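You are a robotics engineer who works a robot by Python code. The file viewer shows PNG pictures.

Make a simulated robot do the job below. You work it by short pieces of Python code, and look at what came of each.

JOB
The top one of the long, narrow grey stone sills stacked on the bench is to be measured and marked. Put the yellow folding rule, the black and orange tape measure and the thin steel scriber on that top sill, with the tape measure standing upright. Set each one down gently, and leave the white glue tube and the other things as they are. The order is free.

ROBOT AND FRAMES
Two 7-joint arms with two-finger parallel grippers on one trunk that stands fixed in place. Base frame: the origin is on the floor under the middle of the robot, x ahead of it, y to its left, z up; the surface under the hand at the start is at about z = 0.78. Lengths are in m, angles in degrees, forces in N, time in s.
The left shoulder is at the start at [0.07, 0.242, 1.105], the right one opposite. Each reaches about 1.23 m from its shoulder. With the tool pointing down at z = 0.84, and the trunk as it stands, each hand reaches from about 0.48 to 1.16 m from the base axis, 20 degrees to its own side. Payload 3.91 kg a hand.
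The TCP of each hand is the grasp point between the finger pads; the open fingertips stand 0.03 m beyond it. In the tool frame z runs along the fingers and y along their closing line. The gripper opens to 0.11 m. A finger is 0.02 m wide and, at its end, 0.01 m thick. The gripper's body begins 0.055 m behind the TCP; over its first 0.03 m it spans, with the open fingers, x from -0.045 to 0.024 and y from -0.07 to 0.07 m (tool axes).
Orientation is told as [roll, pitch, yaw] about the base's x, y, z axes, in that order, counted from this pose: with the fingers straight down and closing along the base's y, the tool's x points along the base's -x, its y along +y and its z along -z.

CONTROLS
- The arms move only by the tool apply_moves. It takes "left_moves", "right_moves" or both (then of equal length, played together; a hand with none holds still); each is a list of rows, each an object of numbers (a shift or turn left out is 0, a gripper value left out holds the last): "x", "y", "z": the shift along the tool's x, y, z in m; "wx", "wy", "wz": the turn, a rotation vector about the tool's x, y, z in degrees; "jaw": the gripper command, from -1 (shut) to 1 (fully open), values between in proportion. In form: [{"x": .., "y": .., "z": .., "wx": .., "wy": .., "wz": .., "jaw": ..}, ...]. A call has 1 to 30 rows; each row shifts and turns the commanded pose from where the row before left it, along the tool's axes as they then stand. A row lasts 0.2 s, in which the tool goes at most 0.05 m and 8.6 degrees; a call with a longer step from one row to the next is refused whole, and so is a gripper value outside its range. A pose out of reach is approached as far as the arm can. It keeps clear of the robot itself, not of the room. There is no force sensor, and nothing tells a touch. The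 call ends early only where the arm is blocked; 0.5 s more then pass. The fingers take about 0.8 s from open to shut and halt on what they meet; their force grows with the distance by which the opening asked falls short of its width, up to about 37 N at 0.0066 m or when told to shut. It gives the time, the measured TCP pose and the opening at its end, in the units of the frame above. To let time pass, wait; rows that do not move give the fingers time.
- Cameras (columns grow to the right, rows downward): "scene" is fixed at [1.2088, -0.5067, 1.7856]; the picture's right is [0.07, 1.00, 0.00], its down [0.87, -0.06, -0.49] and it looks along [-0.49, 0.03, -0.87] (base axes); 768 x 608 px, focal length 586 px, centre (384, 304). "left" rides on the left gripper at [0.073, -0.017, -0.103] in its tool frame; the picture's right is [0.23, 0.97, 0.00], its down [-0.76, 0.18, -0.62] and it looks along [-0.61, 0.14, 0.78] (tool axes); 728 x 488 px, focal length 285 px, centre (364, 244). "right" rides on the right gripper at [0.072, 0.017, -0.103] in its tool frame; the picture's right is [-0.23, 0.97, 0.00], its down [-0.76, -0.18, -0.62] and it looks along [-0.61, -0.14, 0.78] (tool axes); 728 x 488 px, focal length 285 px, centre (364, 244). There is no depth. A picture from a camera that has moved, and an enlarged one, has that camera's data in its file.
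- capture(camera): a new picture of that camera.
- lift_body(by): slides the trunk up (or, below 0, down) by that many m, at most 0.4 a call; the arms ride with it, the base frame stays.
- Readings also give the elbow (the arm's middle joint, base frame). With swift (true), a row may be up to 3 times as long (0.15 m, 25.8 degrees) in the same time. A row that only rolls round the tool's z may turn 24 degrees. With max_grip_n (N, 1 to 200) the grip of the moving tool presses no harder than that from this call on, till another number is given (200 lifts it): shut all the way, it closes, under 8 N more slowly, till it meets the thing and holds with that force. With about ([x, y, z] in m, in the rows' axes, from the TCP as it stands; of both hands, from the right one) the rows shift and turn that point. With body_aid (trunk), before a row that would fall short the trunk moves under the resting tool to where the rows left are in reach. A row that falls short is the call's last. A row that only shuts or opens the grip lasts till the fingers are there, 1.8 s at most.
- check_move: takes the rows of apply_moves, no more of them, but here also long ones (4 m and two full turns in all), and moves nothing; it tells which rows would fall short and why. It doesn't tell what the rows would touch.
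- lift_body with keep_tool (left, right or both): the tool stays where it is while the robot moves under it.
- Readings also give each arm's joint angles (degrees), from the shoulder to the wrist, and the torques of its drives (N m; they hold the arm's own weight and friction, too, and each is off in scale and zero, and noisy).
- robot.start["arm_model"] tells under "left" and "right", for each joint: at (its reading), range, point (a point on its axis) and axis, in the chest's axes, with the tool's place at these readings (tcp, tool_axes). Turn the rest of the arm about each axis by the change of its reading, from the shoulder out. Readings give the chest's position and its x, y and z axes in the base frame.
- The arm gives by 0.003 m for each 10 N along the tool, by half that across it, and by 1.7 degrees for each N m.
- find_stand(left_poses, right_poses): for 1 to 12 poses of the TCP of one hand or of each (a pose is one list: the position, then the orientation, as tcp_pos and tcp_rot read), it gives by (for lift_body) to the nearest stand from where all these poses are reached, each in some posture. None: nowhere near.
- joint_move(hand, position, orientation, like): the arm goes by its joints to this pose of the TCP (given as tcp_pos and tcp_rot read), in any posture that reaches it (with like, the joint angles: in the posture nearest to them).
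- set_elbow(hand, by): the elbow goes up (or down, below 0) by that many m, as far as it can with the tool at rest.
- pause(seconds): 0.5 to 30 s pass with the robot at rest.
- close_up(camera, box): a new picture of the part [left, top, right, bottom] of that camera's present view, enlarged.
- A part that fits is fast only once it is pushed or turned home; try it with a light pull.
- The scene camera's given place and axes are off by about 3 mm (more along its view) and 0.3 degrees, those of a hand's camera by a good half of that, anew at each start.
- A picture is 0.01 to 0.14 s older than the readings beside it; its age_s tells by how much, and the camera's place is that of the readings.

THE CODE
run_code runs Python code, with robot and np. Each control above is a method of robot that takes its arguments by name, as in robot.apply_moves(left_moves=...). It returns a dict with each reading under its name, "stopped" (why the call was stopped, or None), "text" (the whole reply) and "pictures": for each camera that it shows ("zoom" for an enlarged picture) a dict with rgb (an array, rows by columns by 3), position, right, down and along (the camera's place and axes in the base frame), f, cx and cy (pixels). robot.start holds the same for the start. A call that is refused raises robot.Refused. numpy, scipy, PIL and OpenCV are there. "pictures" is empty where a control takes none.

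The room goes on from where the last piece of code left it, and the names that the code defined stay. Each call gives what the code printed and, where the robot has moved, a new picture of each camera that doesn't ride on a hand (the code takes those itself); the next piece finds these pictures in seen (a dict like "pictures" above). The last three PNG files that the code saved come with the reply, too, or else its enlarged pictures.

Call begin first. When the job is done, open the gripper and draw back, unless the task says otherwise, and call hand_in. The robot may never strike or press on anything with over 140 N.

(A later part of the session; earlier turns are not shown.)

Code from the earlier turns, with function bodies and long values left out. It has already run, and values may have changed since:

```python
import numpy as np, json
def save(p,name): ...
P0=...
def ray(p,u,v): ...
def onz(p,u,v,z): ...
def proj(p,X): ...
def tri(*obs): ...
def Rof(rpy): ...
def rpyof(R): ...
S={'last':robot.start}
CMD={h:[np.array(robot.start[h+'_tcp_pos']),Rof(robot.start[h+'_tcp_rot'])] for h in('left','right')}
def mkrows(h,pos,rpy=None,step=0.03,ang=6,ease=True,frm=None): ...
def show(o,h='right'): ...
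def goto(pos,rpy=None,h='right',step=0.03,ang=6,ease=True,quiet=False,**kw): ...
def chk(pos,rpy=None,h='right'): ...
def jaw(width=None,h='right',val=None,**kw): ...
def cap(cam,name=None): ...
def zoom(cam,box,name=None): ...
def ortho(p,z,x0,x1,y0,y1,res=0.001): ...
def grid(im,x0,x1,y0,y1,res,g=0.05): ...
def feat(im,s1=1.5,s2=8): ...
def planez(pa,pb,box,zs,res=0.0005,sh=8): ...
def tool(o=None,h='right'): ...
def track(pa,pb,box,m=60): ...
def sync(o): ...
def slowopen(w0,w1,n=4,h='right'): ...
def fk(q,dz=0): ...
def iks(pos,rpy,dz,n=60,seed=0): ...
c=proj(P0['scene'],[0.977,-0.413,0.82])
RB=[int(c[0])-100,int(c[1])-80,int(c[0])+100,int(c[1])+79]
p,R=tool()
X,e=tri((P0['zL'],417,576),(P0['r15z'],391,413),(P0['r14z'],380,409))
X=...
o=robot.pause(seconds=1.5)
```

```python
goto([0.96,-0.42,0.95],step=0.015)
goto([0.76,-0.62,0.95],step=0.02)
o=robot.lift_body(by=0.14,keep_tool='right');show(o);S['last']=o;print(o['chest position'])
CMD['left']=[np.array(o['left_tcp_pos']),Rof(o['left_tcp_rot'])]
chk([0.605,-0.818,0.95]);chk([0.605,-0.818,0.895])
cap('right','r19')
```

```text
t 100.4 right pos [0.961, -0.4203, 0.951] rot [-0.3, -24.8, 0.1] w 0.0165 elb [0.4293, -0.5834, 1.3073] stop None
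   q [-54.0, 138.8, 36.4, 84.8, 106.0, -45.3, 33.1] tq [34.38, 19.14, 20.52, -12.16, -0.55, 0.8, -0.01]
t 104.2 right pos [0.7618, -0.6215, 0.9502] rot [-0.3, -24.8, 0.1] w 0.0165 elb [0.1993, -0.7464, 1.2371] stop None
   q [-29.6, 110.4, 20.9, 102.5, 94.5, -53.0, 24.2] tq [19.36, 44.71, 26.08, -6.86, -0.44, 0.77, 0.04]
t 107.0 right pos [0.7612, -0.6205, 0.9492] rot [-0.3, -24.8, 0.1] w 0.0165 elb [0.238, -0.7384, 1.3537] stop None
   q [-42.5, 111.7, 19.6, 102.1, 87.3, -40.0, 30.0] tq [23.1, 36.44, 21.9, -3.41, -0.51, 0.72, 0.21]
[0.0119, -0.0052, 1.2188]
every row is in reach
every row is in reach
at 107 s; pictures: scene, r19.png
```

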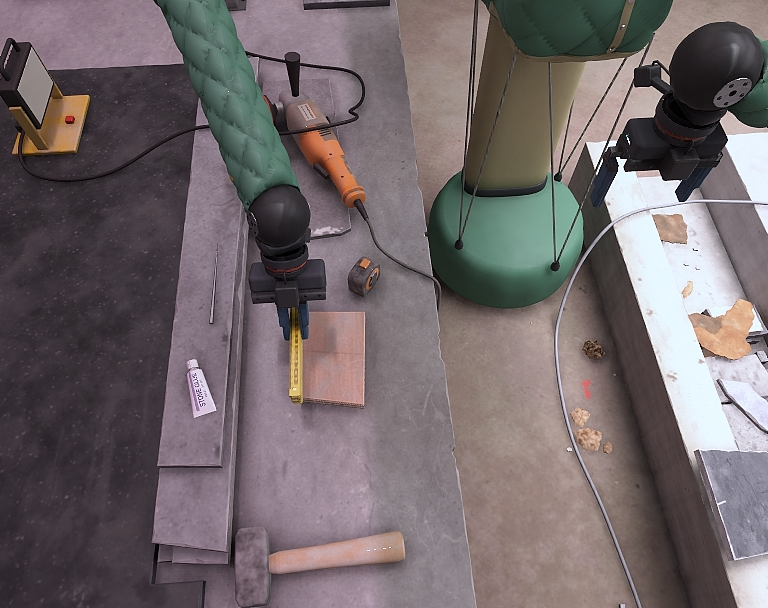

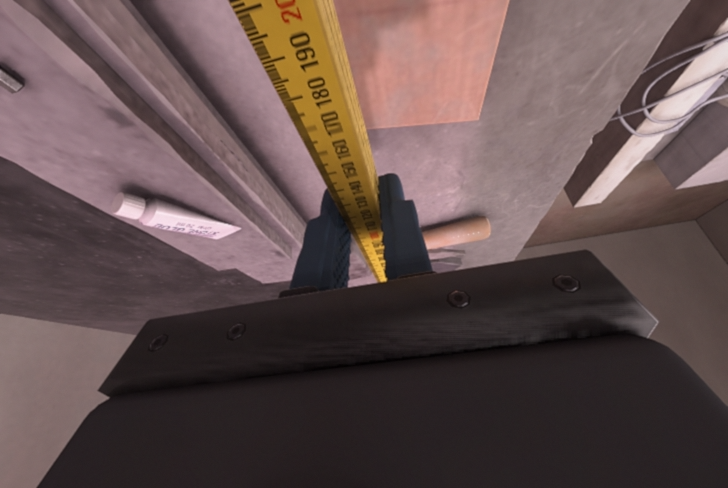

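```python
o=robot.set_elbow(hand='right',by=0.06);show(o)
o=goto([0.68,-0.72,0.95],step=0.015)
if o['right_elbow'][2]>1.3:
    o=goto([0.608,-0.816,0.95],step=0.012)
cap('right','r20')
c=proj(P0['scene'],[0.62,-0.81,0.88]);SB=[int(c[0])-90,int(c[1])-72,int(c[0])+90,int(c[1])+70];zoom('scene',SB,'zM')
```

```text
t 108.2 right pos [0.7614, -0.6222, 0.9493] rot [-0.2, -24.8, 0.0] w 0.0165 elb [0.2719, -0.7032, 1.4243] stop None
   q [-37.6, 121.4, 6.2, 102.0, 95.8, -29.1, 29.4] tq [22.09, 38.96, 19.56, -7.27, -0.54, 0.66, 0.26]
t 110.7 right pos [0.6817, -0.72, 0.9509] rot [-0.2, -25.0, 0.1] w 0.0165 elb [0.1568, -0.7517, 1.3779] stop None
   q [-17.6, 109.5, -9.8, 102.5, 96.0, -34.6, 15.7] tq [16.45, 52.49, 22.73, -4.28, -0.64, 0.83, 0.14]
t 113.8 right pos [0.6099, -0.8181, 0.9511] rot [-0.2, -24.9, 0.0] w 0.0165 elb [0.0957, -0.7567, 1.3901] stop None
   q [2.4, 109.9, -33.5, 99.2, 108.8, -32.5, -3.0] tq [12.5, 58.35, 22.47, -7.34, -0.13, 0.76, -0.01]
at 114 s; pictures: scene, r20.png, zM.png
```

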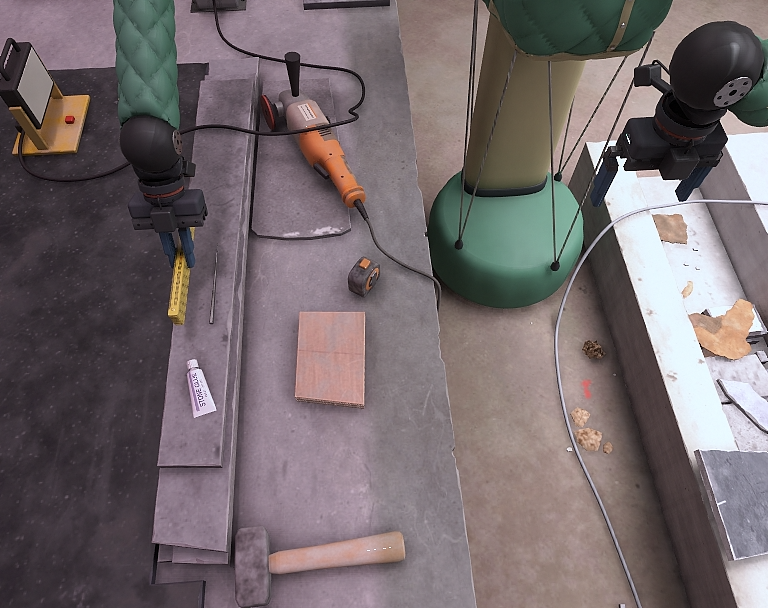

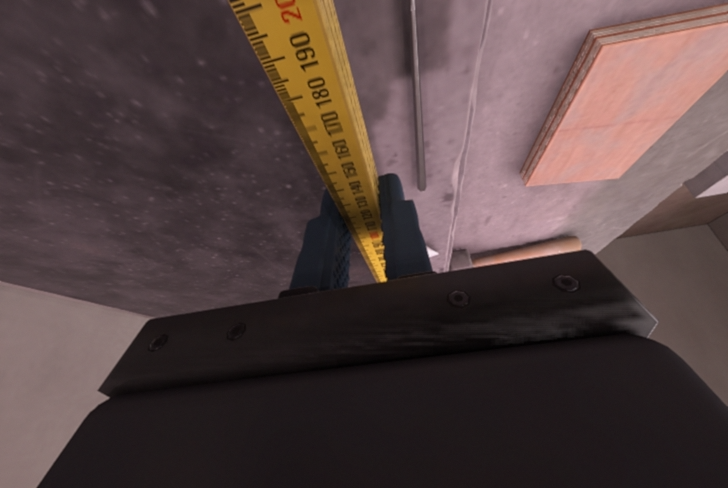

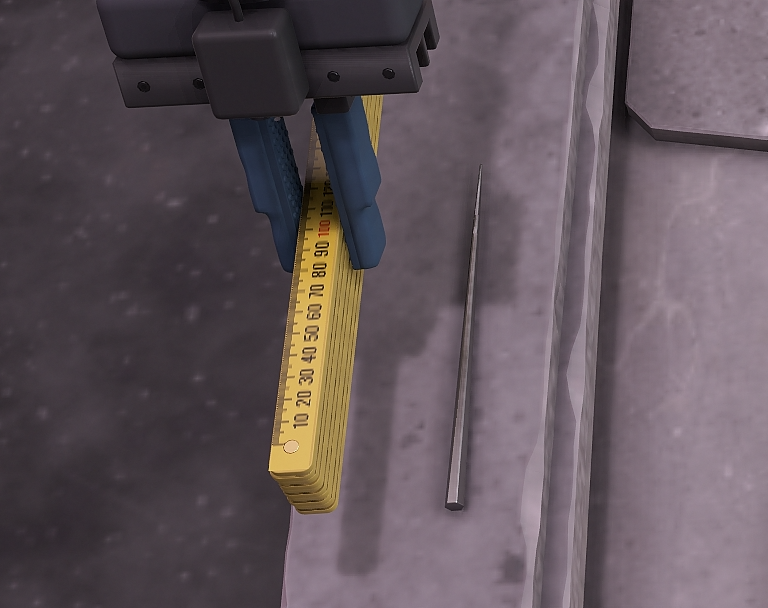

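```python
PX,PY=0.606,-0.8145
goto([PX,PY,0.905],step=0.008)
refs=zoom('scene',SB)
for zc in(0.900,0.897,0.895,0.893,0.891):
    goto([PX,PY,zc],step=0.0015,ease=False)
    b=zoom('scene',SB);print(zc,track(refs,b,(305,420,365,540),40))
cap('right','r21');zoom('scene',SB,'zM')
```

```text
t 115.9 right pos [0.6057, -0.8173, 0.9058] rot [-0.2, -24.9, 0.0] w 0.0165 elb [0.1044, -0.7661, 1.366] stop None
   q [-1.2, 107.3, -32.8, 98.5, 105.4, -29.7, -1.3] tq [12.63, 57.24, 21.09, -5.77, -0.47, 0.75, 0.26]
t 116.9 right pos [0.6091, -0.8169, 0.9004] rot [-0.2, -24.9, 0.0] w 0.0165 elb [0.1076, -0.7664, 1.3573] stop None
   q [-1.6, 106.8, -32.4, 98.2, 104.9, -29.8, -1.2] tq [12.82, 58.19, 22.29, -4.97, -0.43, 0.9, 0.1]
0.9 (array([2.8219, 6.9811]), 0.936)
t 117.8 right pos [0.6071, -0.8172, 0.8981] rot [-0.2, -24.9, 0.0] w 0.0165 elb [0.1071, -0.7665, 1.3572] stop None
   q [-1.6, 106.7, -32.6, 98.2, 104.8, -29.5, -1.2] tq [11.06, 60.26, 20.45, -4.83, -0.08, 0.81, 0.1]
0.897 (array([4.022 , 7.7366]), 0.937)
t 118.5 right pos [0.6082, -0.8183, 0.8978] rot [-0.2, -25.1, 0.0] w 0.0165 elb [0.1032, -0.7671, 1.3556] stop None
   q [-1.6, 106.5, -32.4, 98.0, 104.7, -29.6, -1.2] tq [11.68, 57.55, 19.14, -5.5, -0.37, 0.6, 0.1]
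0.895 (array([ 3.0163, 10.2264]), 0.951)
t 119.0 right pos [0.6081, -0.8183, 0.8977] rot [-0.2, -25.1, 0.0] w 0.0166 elb [0.1032, -0.7671, 1.3556] stop None
   q [-1.6, 106.4, -32.5, 97.9, 104.7, -29.5, -1.3] tq [9.16, 52.79, 15.47, -4.63, -0.33, -0.62, 0.03]
0.893 (array([ 2.9633, 10.1375]), 0.955)
t 119.5 right pos [0.6081, -0.8184, 0.8977] rot [-0.1, -25.1, 0.0] w 0.0166 elb [0.1069, -0.7662, 1.3532] stop None
   q [-1.7, 106.2, -32.3, 97.7, 104.7, -29.7, -1.4] tq [9.54, 53.18, 14.36, -4.74, -0.71, 0.55, 0.15]
0.891 (array([ 2.8557, 10.0187]), 0.935)
at 120 s; pictures: scene, r21.png, zM.png
```

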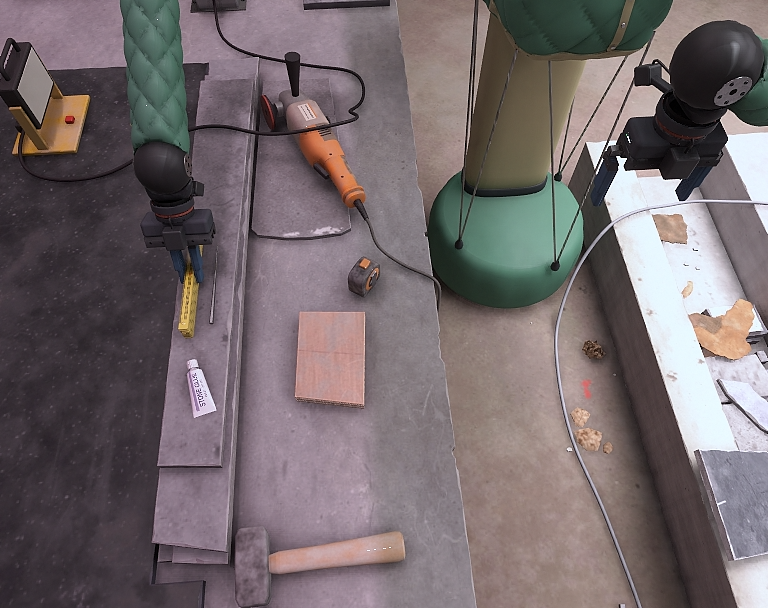

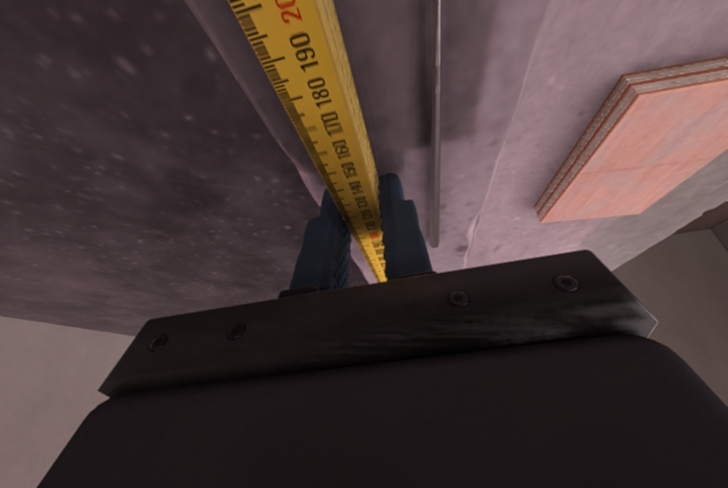

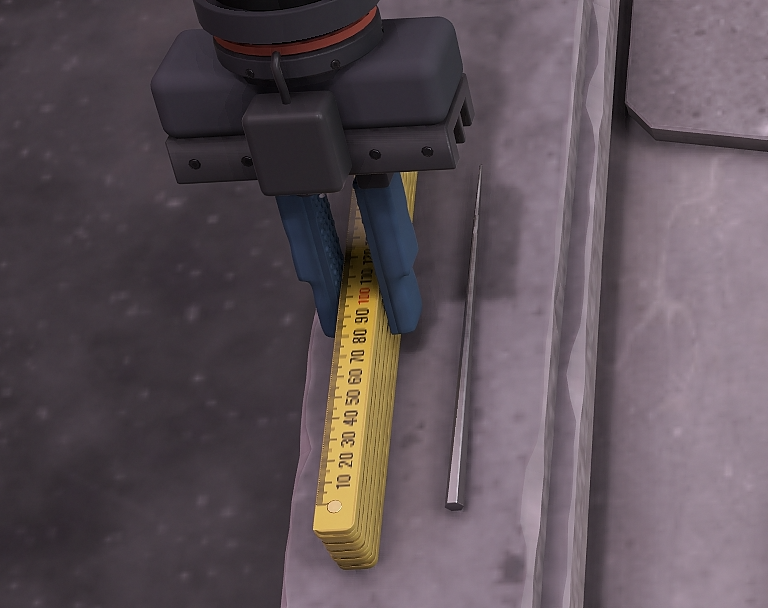

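```python
goto([PX,PY-0.001,0.8962],step=0.002,ease=False)
slowopen(0.0165,0.030,4)
zoom('scene',SB,'zM0')
goto([PX,PY-0.002,0.905],step=0.004)
goto([PX,PY-0.002,0.945],step=0.007)
goto([PX,PY,1.0],step=0.02)
cap('right','r22');zoom('scene',SB,'zM')
```

```text
t 120.3 right pos [0.6075, -0.8202, 0.8981] rot [-0.1, -25.1, 0.0] w 0.0165 elb [0.1009, -0.7678, 1.3561] stop None
   q [-1.4, 106.3, -32.6, 97.8, 104.9, -29.7, -1.6] tq [13.05, 61.25, 19.86, -5.22, -0.19, 0.41, 0.23]
t 121.3 right pos [0.607, -0.8198, 0.8986] rot [-0.5, -24.8, -0.2] w 0.0298 elb [0.1038, -0.7673, 1.3567] stop None
   q [-1.7, 106.6, -32.4, 98.0, 104.2, -29.8, -0.8] tq [11.92, 59.52, 19.9, -4.3, -0.13, 0.74, -0.04]
t 122.5 right pos [0.6076, -0.8197, 0.9067] rot [-0.4, -24.8, -0.3] w 0.0298 elb [0.1054, -0.7669, 1.3639] stop None
   q [-1.0, 107.1, -32.7, 98.2, 105.0, -30.2, -1.1] tq [13.19, 58.46, 18.92, -5.46, 0.09, 0.61, -0.17]
t 124.4 right pos [0.6079, -0.8198, 0.9459] rot [-0.5, -24.9, -0.2] w 0.0298 elb [0.0966, -0.7599, 1.389] stop None
   q [2.0, 109.8, -33.8, 99.2, 108.1, -31.8, -2.6] tq [10.48, 57.73, 21.3, -5.64, -0.13, 0.81, 0.26]
t 125.8 right pos [0.6088, -0.8184, 1.0009] rot [-0.5, -24.8, -0.2] w 0.0298 elb [0.0838, -0.7472, 1.4192] stop None
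   q [5.2, 113.4, -34.0, 100.3, 112.4, -34.8, -4.4] tq [10.92, 55.25, 20.8, -7.85, -0.11, 0.8, -0.26]
at 126 s; pictures: scene, zM0.png, r22.png, zM.png
```

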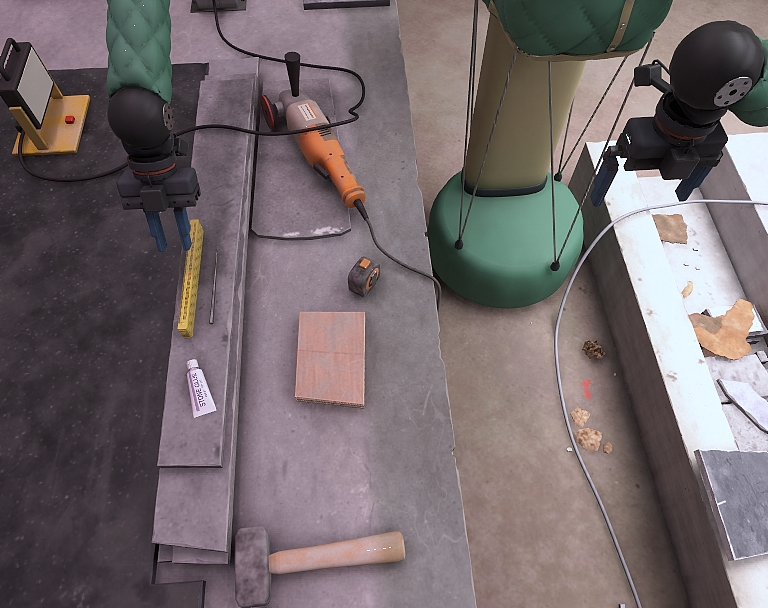

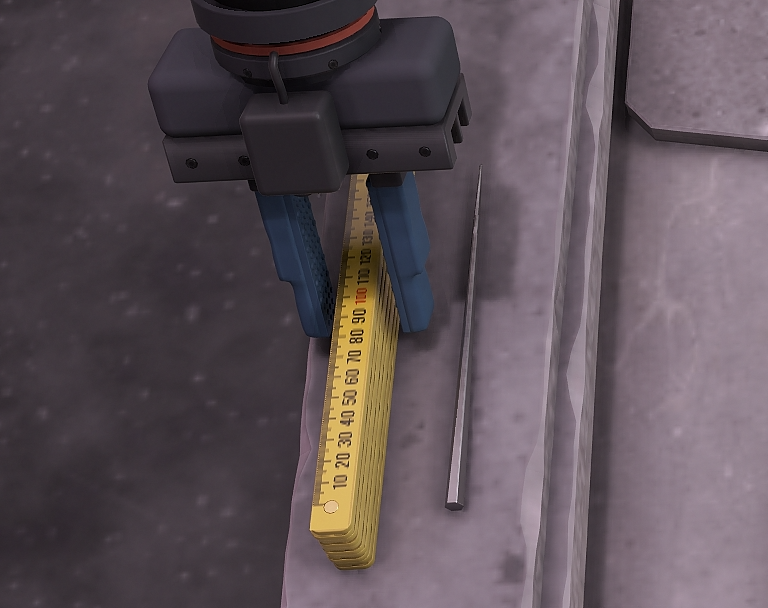

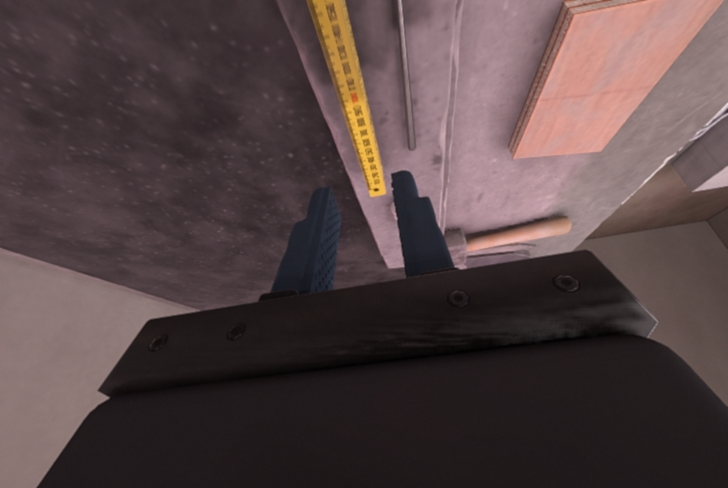

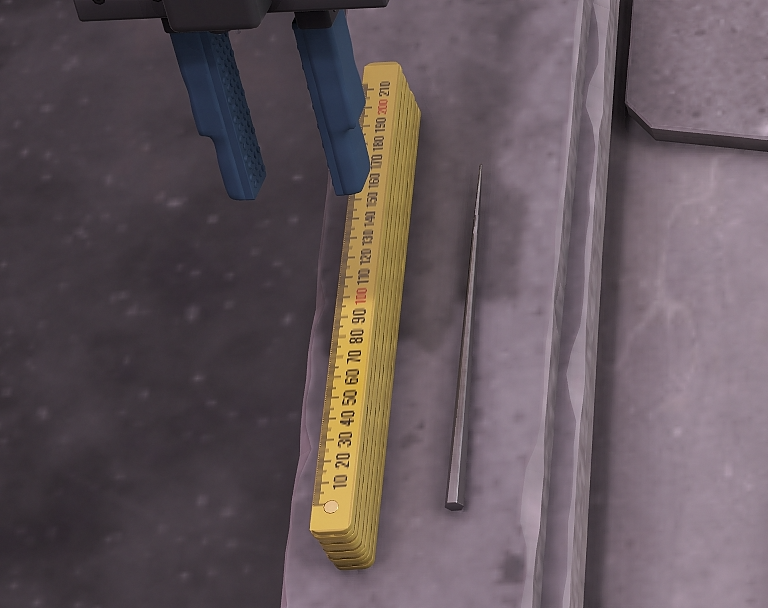

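```python
a=onz(P0['r3z'],186,268,0.84);b=onz(P0['r3z'],257,295,0.84);print(a,b,np.linalg.norm(a-b),np.degrees(np.arctan2(*(b-a)[[1,0]])))
a=onz(P0['r3z'],223,182,0.852);b=onz(P0['r3z'],216,232,0.852);print(a,b,np.degrees(np.arctan2(*(b-a)[[1,0]])))
a=onz(P0['r3z'],263,193,0.852);b=onz(P0['r3z'],251,241,0.852);print(a,b,np.degrees(np.arctan2(*(b-a)[[1,0]])))
a=onz(P0['r3z'],254,104,0.79);b=onz(P0['r3z'],292,121,0.79);print(a,b,np.degrees(np.arctan2(*(b-a)[[1,0]])))
goto([0.61,-0.68,1.0],[0,-10,-10],step=0.025)
goto([0.59,-0.50,0.97],[0,0,-28],step=0.025)
jaw(0.08)
cap('right','r23');zoom('right',[240,20,480,200],'r23z')
c=proj(P0['scene'],[0.59,-0.5,0.83]);TB=[int(c[0])-50,int(c[1])-45,int(c[0])+50,int(c[1])+34];zoom('scene',TB,'zN')
```

```text
[ 0.6114 -0.534   0.84  ] [ 0.6304 -0.5065  0.84  ] 0.03338541537303896 55.47423221938425
[ 0.5807 -0.5035  0.852 ] [ 0.5976 -0.5126  0.852 ] -28.382977378125148
[ 0.588  -0.4893  0.852 ] [ 0.6043 -0.4996  0.852 ] -32.39180359166303
[ 0.5621 -0.4915  0.79  ] [ 0.5724 -0.4764  0.79  ] 55.96805874698488
t 127.8 right pos [0.6115, -0.6824, 0.999] rot [-0.4, -10.2, -9.8] w 0.0298 elb [0.1675, -0.7043, 1.4883] stop None
   q [-12.5, 122.5, -18.0, 110.2, 108.8, -42.5, 24.0] tq [15.68, 48.07, 17.46, -8.29, -0.26, 0.25, -0.04]
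t 130.8 right pos [0.5916, -0.503, 0.9688] rot [-0.5, 0.1, -27.9] w 0.0298 elb [0.2682, -0.6445, 1.5291] stop None
   q [-27.0, 132.3, -4.3, 121.4, 110.9, -42.1, 59.4] tq [19.81, 33.68, 14.59, -6.19, -0.1, -0.05, -0.02]
t 132.3 right pos [0.5927, -0.5028, 0.969] rot [-0.4, 0.1, -28.1] w 0.0797 elb [0.2687, -0.6449, 1.5245] stop None
   q [-27.1, 132.2, -4.2, 121.4, 111.0, -42.3, 59.3] tq [19.44, 34.48, 13.76, -7.49, -0.06, 0.35, 0.09]
at 132 s; pictures: scene, r23.png, r23z.png, zN.png
```

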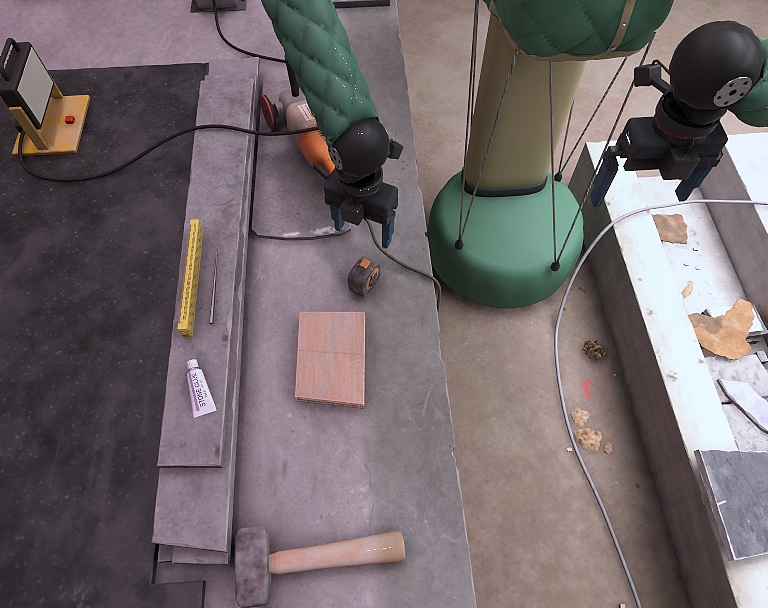

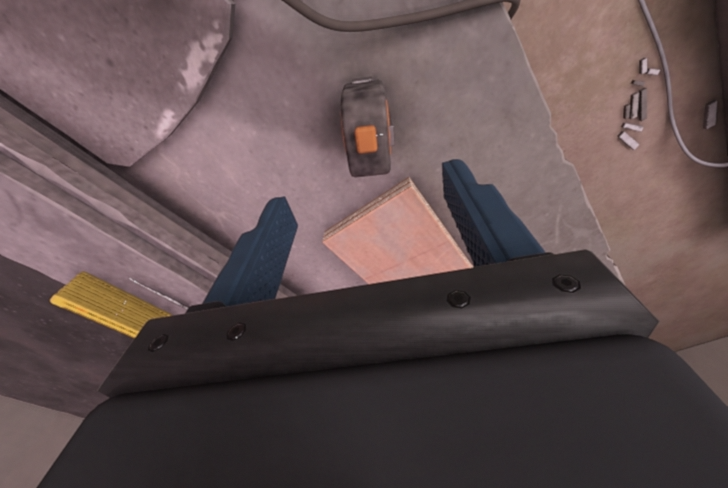

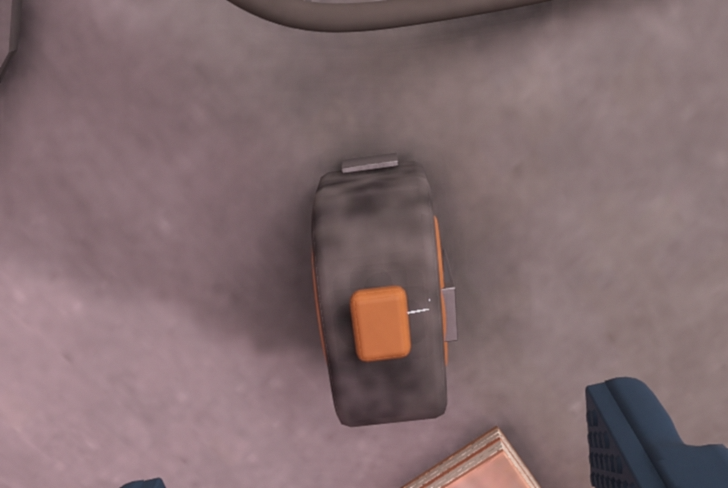

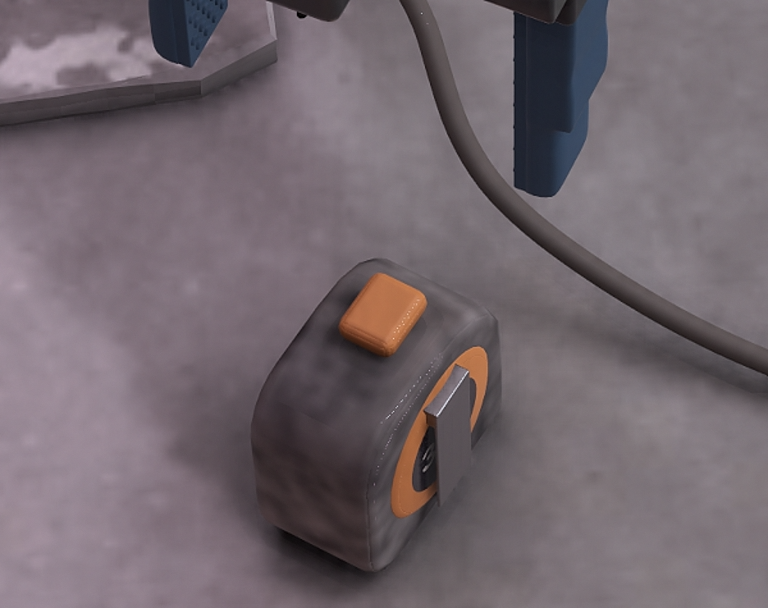

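```python
pz=P0['r23z']
c1,e1=tri((pz,455,288),(P0['zN'],469,371));c2,e2=tri((pz,457,340),(P0['zN'],437,416));print('clip',c1,e1,c2,e2,np.degrees(np.arctan2(*(c2-c1)[[1,0]])))
bt,e=tri((pz,381,323),(P0['zN'],383,310),(P0['r3z'],239,212));print('button',bt,e)
h1,e=tri((pz,342,165),(P0['r3z'],254,103));h2,e=tri((pz,398,157),(P0['r3z'],292,120));print('hook',h1,h2,np.degrees(np.arctan2(*(h2-h1)[[1,0]]))-90)
hm=(h1+h2)/2;print('hook->button',np.degrees(np.arctan2(*(bt-hm)[[1,0]])))
a=onz(pz,340,424,0.835);b=onz(pz,445,414,0.835);print(a,b,np.linalg.norm(a-b),np.degrees(np.arctan2(*(b-a)[[1,0]]))-90)
a=onz(P0['zN'],270,525,0.783);b=onz(P0['zN'],375,572,0.783);print(a,b)
```

```text
clip [ 0.6016 -0.4808  0.8373] [0.0006, 0.0006] [ 0.6142 -0.4896  0.8372] [0.0007, 0.0007] -34.87199506708669
button [ 0.5919 -0.501   0.8521] [0.0007, 0.0002, 0.0006]
hook [ 0.5635 -0.496   0.7547] [ 0.575  -0.4791  0.754 ] -34.20099678849811
hook->button -30.609655854034205
[ 0.6117 -0.5368  0.835 ] [ 0.6317 -0.5084  0.835 ] 0.034785110549291114 -35.03645502899424
[ 0.6107 -0.533   0.783 ] [ 0.6266 -0.5066  0.783 ]
at 132 s; pictures: none, as the robot has not moved
```

```python
TC=np.array([0.5945,-0.5039])+0.002*np.array([0.566,0.824])
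goto([TC[0],TC[1],0.90],[0,0,-34.5],step=0.015)
o=goto([TC[0],TC[1],0.826],step=0.01)
cap('right','r24');zoom('scene',TB,'zN')
```

```text
t 134.0 right pos [0.5983, -0.5062, 0.8984] rot [0.1, -0.2, -34.3] w 0.0797 elb [0.317, -0.6381, 1.4978] stop None
   q [-36.4, 132.9, -2.9, 119.1, 106.4, -35.4, 69.0] tq [22.6, 30.17, 13.81, -4.37, -0.31, 0.49, 0.0]
t 136.4 right pos [0.5986, -0.5027, 0.8235] rot [0.1, -0.2, -34.3] w 0.0797 elb [0.356, -0.6448, 1.4416] stop None
   q [-46.8, 131.6, 0.9, 116.4, 98.3, -31.7, 75.3] tq [23.27, 24.9, 12.93, -3.27, -0.11, 0.35, 0.1]
at 136 s; pictures: scene, r24.png, zN.png
```

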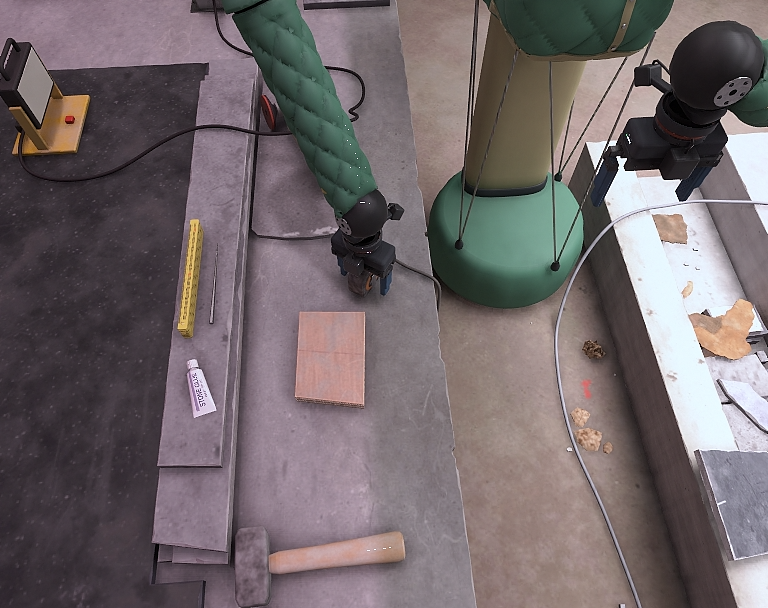

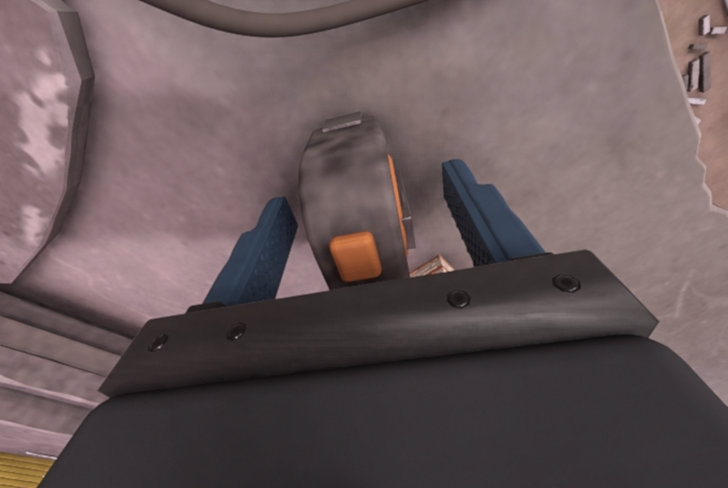

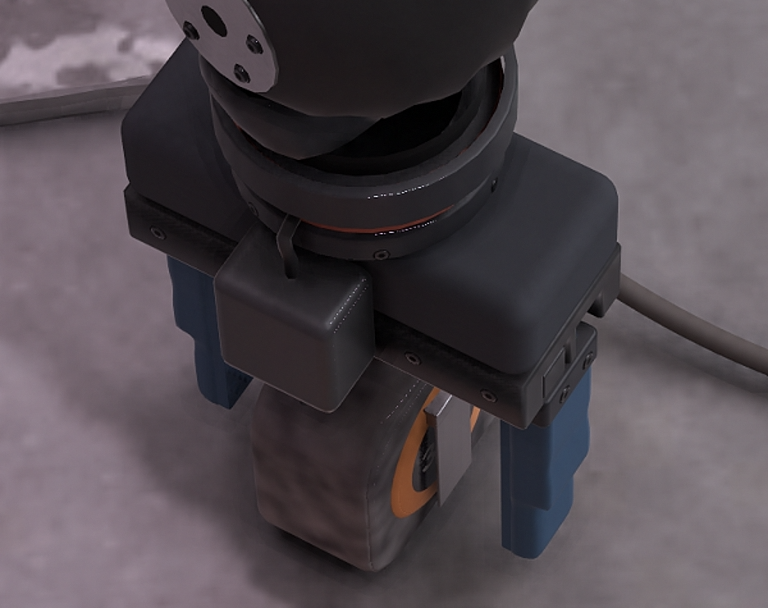

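```python
p,R=tool()
X=onz(P0['r24'],356,257,0.852);print('button',X,R.T@(X-p))
X=onz(P0['r24'],342,121,0.787);print('hook',X,R.T@(X-p))
X=onz(P0['r24'],412,218,0.8373);print('clip',X,R.T@(X-p))
X=onz(P0['r24'],415,247,0.8373);print('clip',X,R.T@(X-p))
print(tri((P0['r24'],342,121),(P0['r23z'],370,162)))
```

```text
button [ 0.5907 -0.4996  0.852 ] [ 0.0081 -0.0019 -0.0285]
hook [ 0.5664 -0.4842  0.787 ] [ 0.0371 -0.0029  0.0364]
clip [ 0.6017 -0.4805  0.8373] [ 0.0099  0.0201 -0.0138]
clip [ 0.6133 -0.4891  0.8373] [-0.0045  0.0196 -0.0138]
(array([ 0.5663, -0.4843,  0.7867]), [0.0002, 0.0002])
at 136 s; pictures: none, as the robot has not moved
```

```python
slowopen(0.08,0.05,4)
o=jaw(val=-1,max_grip_n=22);o=robot.pause(seconds=0.5);show(o);zgrip_tape=o['right_tcp_pos'][2]
cap('right','r25')
goto([TC[0],TC[1],0.842],step=0.004)
o=robot.pause(seconds=2);show(o)
cap('right','r26');zoom('scene',TB,'zN')
print(track(P0['r25'],P0['r26'],(320,200,400,275),10))
```

```text
t 138.0 right pos [0.5984, -0.5024, 0.8233] rot [-0.5, 0.1, -34.3] w 0.0518 elb [0.3604, -0.6458, 1.4448] stop None
   q [-47.0, 131.9, 1.1, 116.3, 98.5, -32.1, 75.5] tq [23.01, 25.01, 11.72, -2.4, -0.32, 0.13, -0.04]
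t 138.8 right pos [0.5985, -0.5028, 0.8235] rot [0.0, -0.1, -34.2] w 0.0401 elb [0.3588, -0.647, 1.4424] stop None
   q [-46.8, 131.7, 1.0, 116.3, 98.4, -31.9, 75.4] tq [24.14, 26.66, 13.48, -3.02, -0.44, 0.33, -0.15]
t 139.3 right pos [0.5985, -0.5028, 0.8235] rot [0.0, -0.1, -34.2] w 0.0401 elb [0.3588, -0.647, 1.4424] stop None
   q [-46.8, 131.7, 1.0, 116.3, 98.4, -31.9, 75.4] tq [23.68, 26.8, 13.52, -4.14, -0.13, 0.53, 0.05]
t 141.1 right pos [0.5978, -0.5045, 0.8402] rot [-0.2, -0.1, -34.3] w 0.0401 elb [0.3433, -0.6481, 1.4498] stop None
   q [-44.4, 131.1, 0.5, 117.1, 99.4, -33.5, 74.2] tq [23.3, 27.27, 14.24, -2.83, -0.07, 0.15, -0.17]
t 143.1 right pos [0.5978, -0.5045, 0.8402] rot [-0.1, -0.1, -34.3] w 0.0401 elb [0.3433, -0.6481, 1.4498] stop None
   q [-44.4, 131.1, 0.5, 117.1, 99.4, -33.5, 74.2] tq [23.46, 28.77, 13.28, -3.92, -0.1, 0.2, 0.14]
(array([-0.007 , -0.0451]), 0.996)
at 143 s; pictures: scene, r25.png, r26.png, zN.png
```

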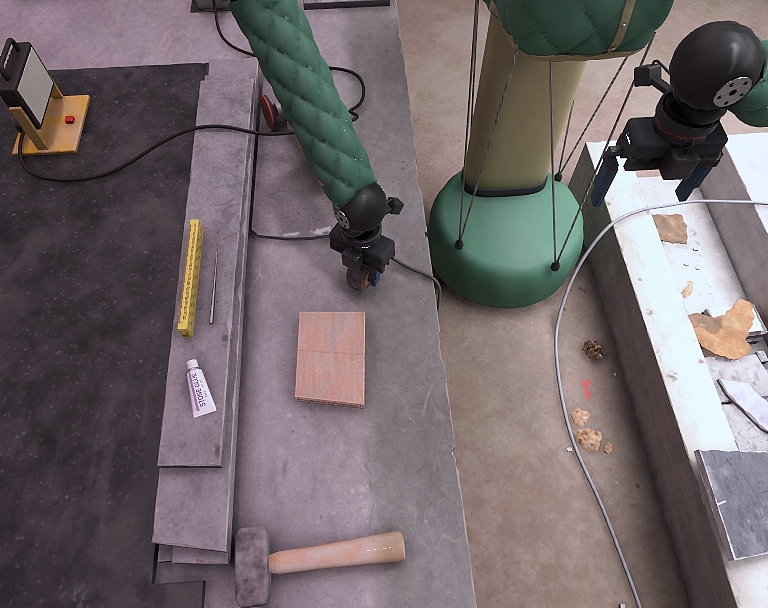

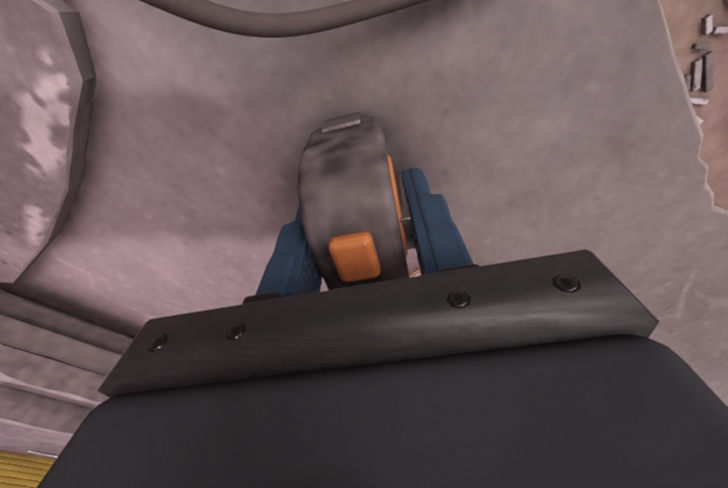

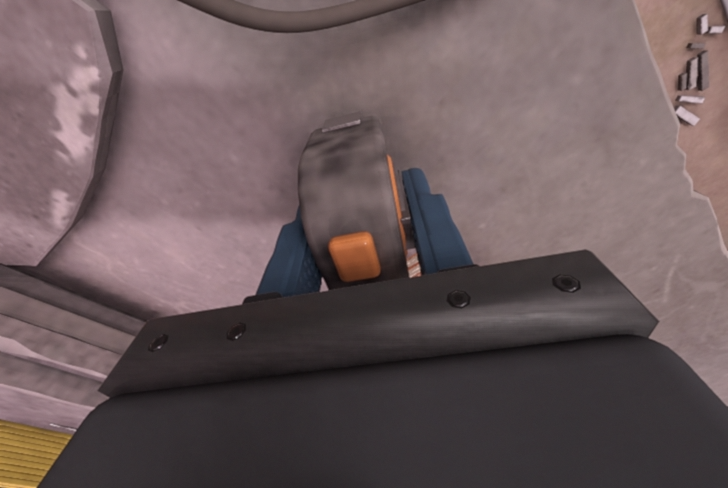

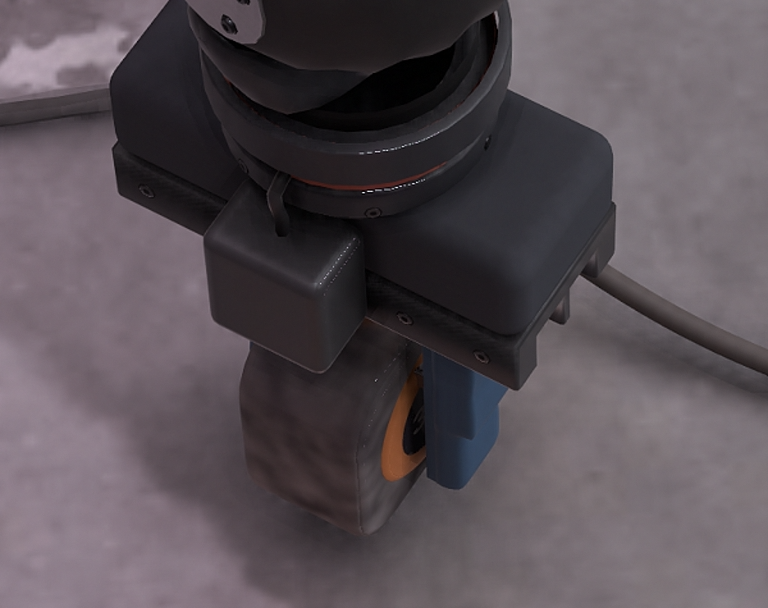

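```python
goto([TC[0],TC[1],0.97],step=0.015)
chk([0.42,-0.795,0.97],[0,0,0])
o=goto([0.51,-0.65,0.97],[0,0,-17],step=0.015,ang=4)
if o['right_elbow'][2]>1.3 and o['right_gripper_width']>0.03:
    o=goto([0.42,-0.794,0.97],[0,0,0],step=0.015,ang=4)
    goto([0.42,-0.794,0.925],step=0.01)
cap('right','r27')
c=proj(P0['scene'],[0.44,-0.795,0.89]);UB=[int(c[0])-60,int(c[1])-50,int(c[0])+60,int(c[1])+45];zoom('scene',UB,'zO')
print(track(P0['r25'],P0['r27'],(320,200,400,275),10))
```

```text
t 145.6 right pos [0.5969, -0.5048, 0.9674] rot [0.0, -0.1, -34.3] w 0.0401 elb [0.261, -0.6572, 1.5095] stop None
   q [-27.5, 129.7, -2.3, 120.7, 108.9, -44.5, 66.7] tq [19.97, 34.33, 17.0, -6.82, -0.2, 0.17, -0.21]
every row is in reach
t 148.9 right pos [0.5112, -0.6523, 0.9686] rot [-0.5, -0.1, -17.0] w 0.0401 elb [0.1268, -0.7086, 1.4901] stop None
   q [-4.9, 121.7, -27.9, 119.0, 106.8, -48.0, 33.2] tq [13.11, 49.49, 18.06, -6.68, -0.29, 0.18, -0.08]
t 151.9 right pos [0.4208, -0.7965, 0.9704] rot [-0.5, 0.1, -0.1] w 0.0401 elb [0.0362, -0.7102, 1.4928] stop None
   q [11.6, 122.9, -50.8, 111.5, 113.5, -47.5, -5.8] tq [8.28, 54.13, 18.97, -6.91, -0.56, 0.2, 0.18]
t 153.6 right pos [0.4228, -0.7973, 0.9243] rot [-0.6, 0.1, -0.1] w 0.0401 elb [0.0563, -0.7251, 1.4645] stop None
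   q [8.9, 119.7, -51.1, 110.6, 110.1, -44.7, -3.5] tq [6.92, 55.55, 16.35, -5.29, -0.22, 0.03, 0.13]
(array([-0.4204,  0.1951]), 0.959)
at 154 s; pictures: scene, r27.png, zO.png
```

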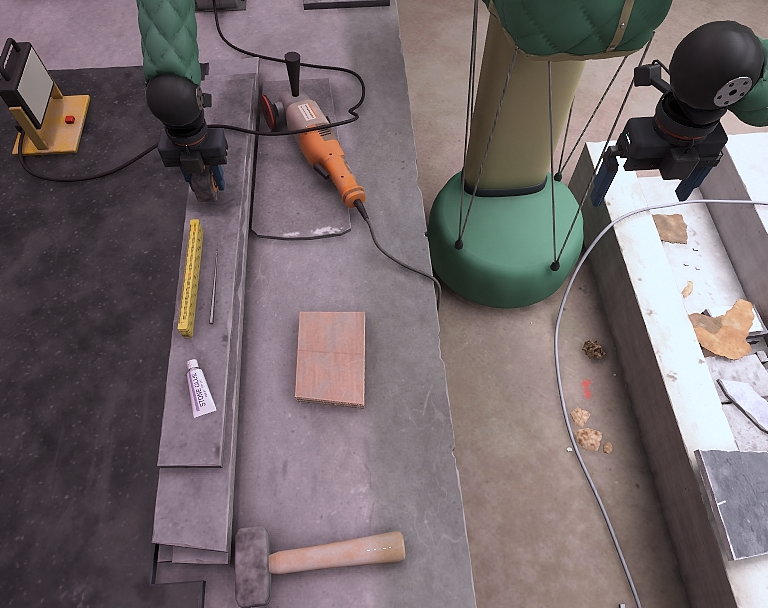

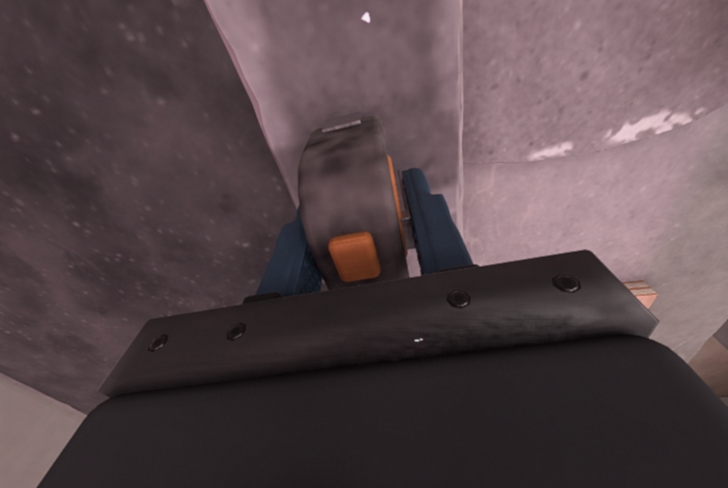

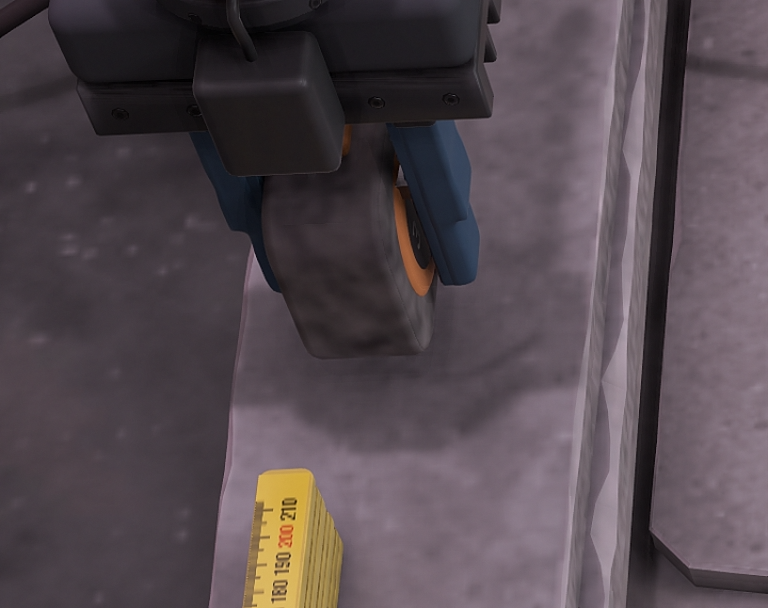

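```python
TX,TY=0.42,-0.790
goto([TX,TY,0.913],[0.4,-0.1,0],step=0.004)
refs=zoom('scene',UB);prev=None
for zc in(0.909,0.907,0.905,0.903,0.901):
    o=goto([TX,TY,zc],step=0.001,ease=False)
    b=zoom('scene',UB);print(zc,track(refs,b,(320,200,500,330),40))
    if o['right_tcp_pos'][2]-zc>0.0035: break
cap('right','r28');zoom('scene',UB,'zO')
```

```text
t 155.2 right pos [0.4233, -0.7929, 0.914] rot [0.1, 0.2, -0.1] w 0.0401 elb [0.0582, -0.729, 1.4593] stop None
   q [8.6, 118.8, -51.2, 110.6, 109.6, -44.3, -3.0] tq [6.65, 56.36, 17.82, -7.0, -0.22, 0.07, 0.09]
t 156.5 right pos [0.4238, -0.7931, 0.9089] rot [0.1, 0.2, -0.1] w 0.0401 elb [0.0588, -0.7328, 1.4577] stop None
   q [8.3, 118.4, -51.1, 110.5, 109.3, -44.1, -2.8] tq [6.29, 56.86, 17.58, -5.86, -0.24, 0.07, 0.1]
0.909 (array([ 3.1179, 10.6137]), 0.985)
t 157.3 right pos [0.4229, -0.793, 0.906] rot [0.2, 0.2, -0.1] w 0.0401 elb [0.0625, -0.7342, 1.4544] stop None
   q [8.2, 118.1, -51.2, 110.3, 109.1, -44.0, -2.8] tq [6.83, 58.9, 16.64, -5.94, -0.21, 0.29, -0.14]
0.907 (array([ 2.2093, 18.3053]), 0.978)
t 158.0 right pos [0.4226, -0.7947, 0.9047] rot [0.1, 0.2, -0.1] w 0.0401 elb [0.063, -0.7313, 1.4525] stop None
   q [7.6, 118.2, -51.1, 110.3, 109.2, -43.5, -2.8] tq [7.7, 56.5, 17.86, -7.02, -0.04, 0.38, -0.1]
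0.905 (array([ 4.9211, 18.9779]), 0.981)
t 158.7 right pos [0.4227, -0.7945, 0.9045] rot [0.1, 0.1, -0.1] w 0.0401 elb [0.063, -0.7313, 1.4525] stop None
   q [7.6, 118.2, -51.0, 110.3, 109.1, -43.5, -2.7] tq [5.35, 51.93, 15.78, -6.3, -0.13, 0.69, 0.11]
0.903 (array([ 5.1649, 19.0471]), 0.976)
t 159.4 right pos [0.4226, -0.7945, 0.9045] rot [0.1, 0.0, -0.1] w 0.0401 elb [0.065, -0.7322, 1.4509] stop None
   q [7.6, 118.1, -51.1, 110.2, 109.1, -43.4, -2.8] tq [4.6, 48.86, 12.68, -5.09, -0.36, 0.64, 0.0]
0.901 (array([ 5.2962, 18.8849]), 0.977)
at 159 s; pictures: scene, r28.png, zO.png
```

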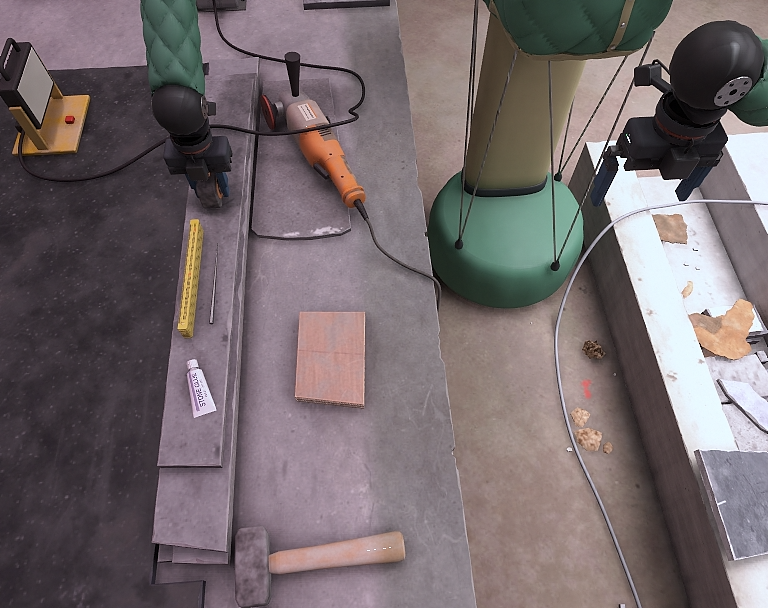

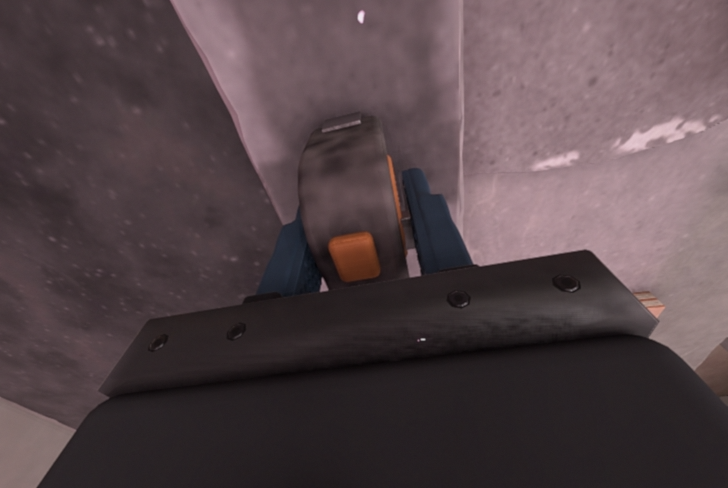

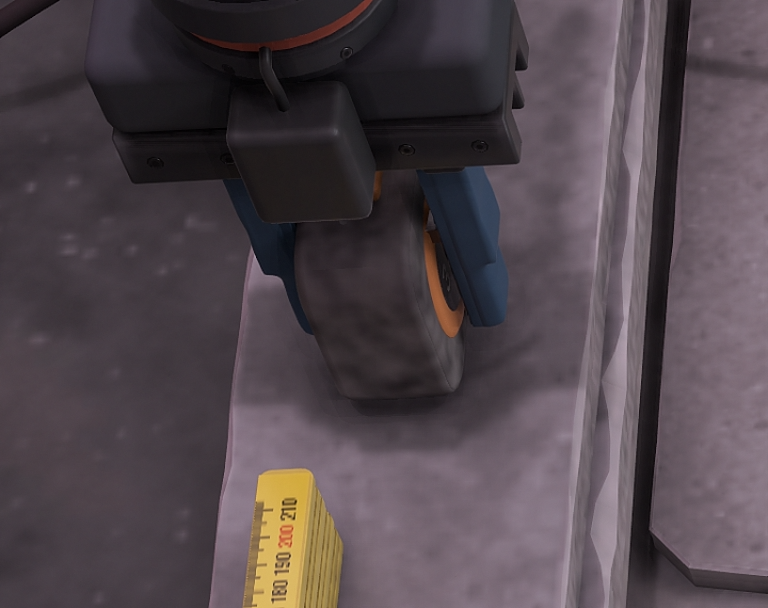

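```python
goto([TX,TY,0.9042],step=0.002,ease=False)
slowopen(0.040,0.070,6)
cap('right','r29')
goto([TX,TY,0.98],step=0.008)
goto([TX,TY,1.06],step=0.02)
jaw(val=1)
cap('right','r30');zoom('scene',UB,'zO')
```

```text
t 159.9 right pos [0.4228, -0.7949, 0.9045] rot [0.1, 0.0, 0.0] w 0.0401 elb [0.0638, -0.7322, 1.4566] stop None
   q [7.7, 118.1, -51.1, 110.1, 109.3, -43.5, -2.9] tq [6.34, 54.39, 14.11, -7.06, -0.5, 0.31, 0.08]
t 161.9 right pos [0.423, -0.7938, 0.9033] rot [0.2, 0.0, 0.3] w 0.0704 elb [0.06, -0.7334, 1.4526] stop None
   q [8.0, 118.0, -51.4, 110.1, 109.5, -43.5, -3.7] tq [7.5, 55.32, 16.75, -5.65, -0.03, 0.29, 0.0]
t 164.6 right pos [0.4226, -0.7922, 0.9783] rot [0.2, -0.1, 0.3] w 0.0704 elb [0.0333, -0.7071, 1.4915] stop None
   q [12.3, 123.4, -50.7, 111.6, 115.1, -48.3, -7.1] tq [6.39, 53.86, 15.91, -8.0, -0.23, 0.29, 0.14]
t 166.2 right pos [0.4221, -0.7934, 1.0592] rot [0.2, -0.1, 0.3] w 0.0704 elb [0.0077, -0.6857, 1.5265] stop None
   q [16.5, 128.0, -48.9, 111.9, 119.8, -54.4, -9.9] tq [4.67, 49.6, 16.94, -9.64, -0.26, -0.02, -0.12]
t 167.0 right pos [0.4224, -0.7934, 1.0591] rot [0.4, 0.0, 0.3] w 0.11 elb [0.0077, -0.6857, 1.5265] stop None
   q [16.5, 127.9, -48.8, 111.9, 119.8, -54.5, -9.9] tq [4.7, 50.22, 17.2, -8.89, 0.01, 0.2, -0.16]
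at 167 s; pictures: scene, r29.png, r30.png, zO.png
```

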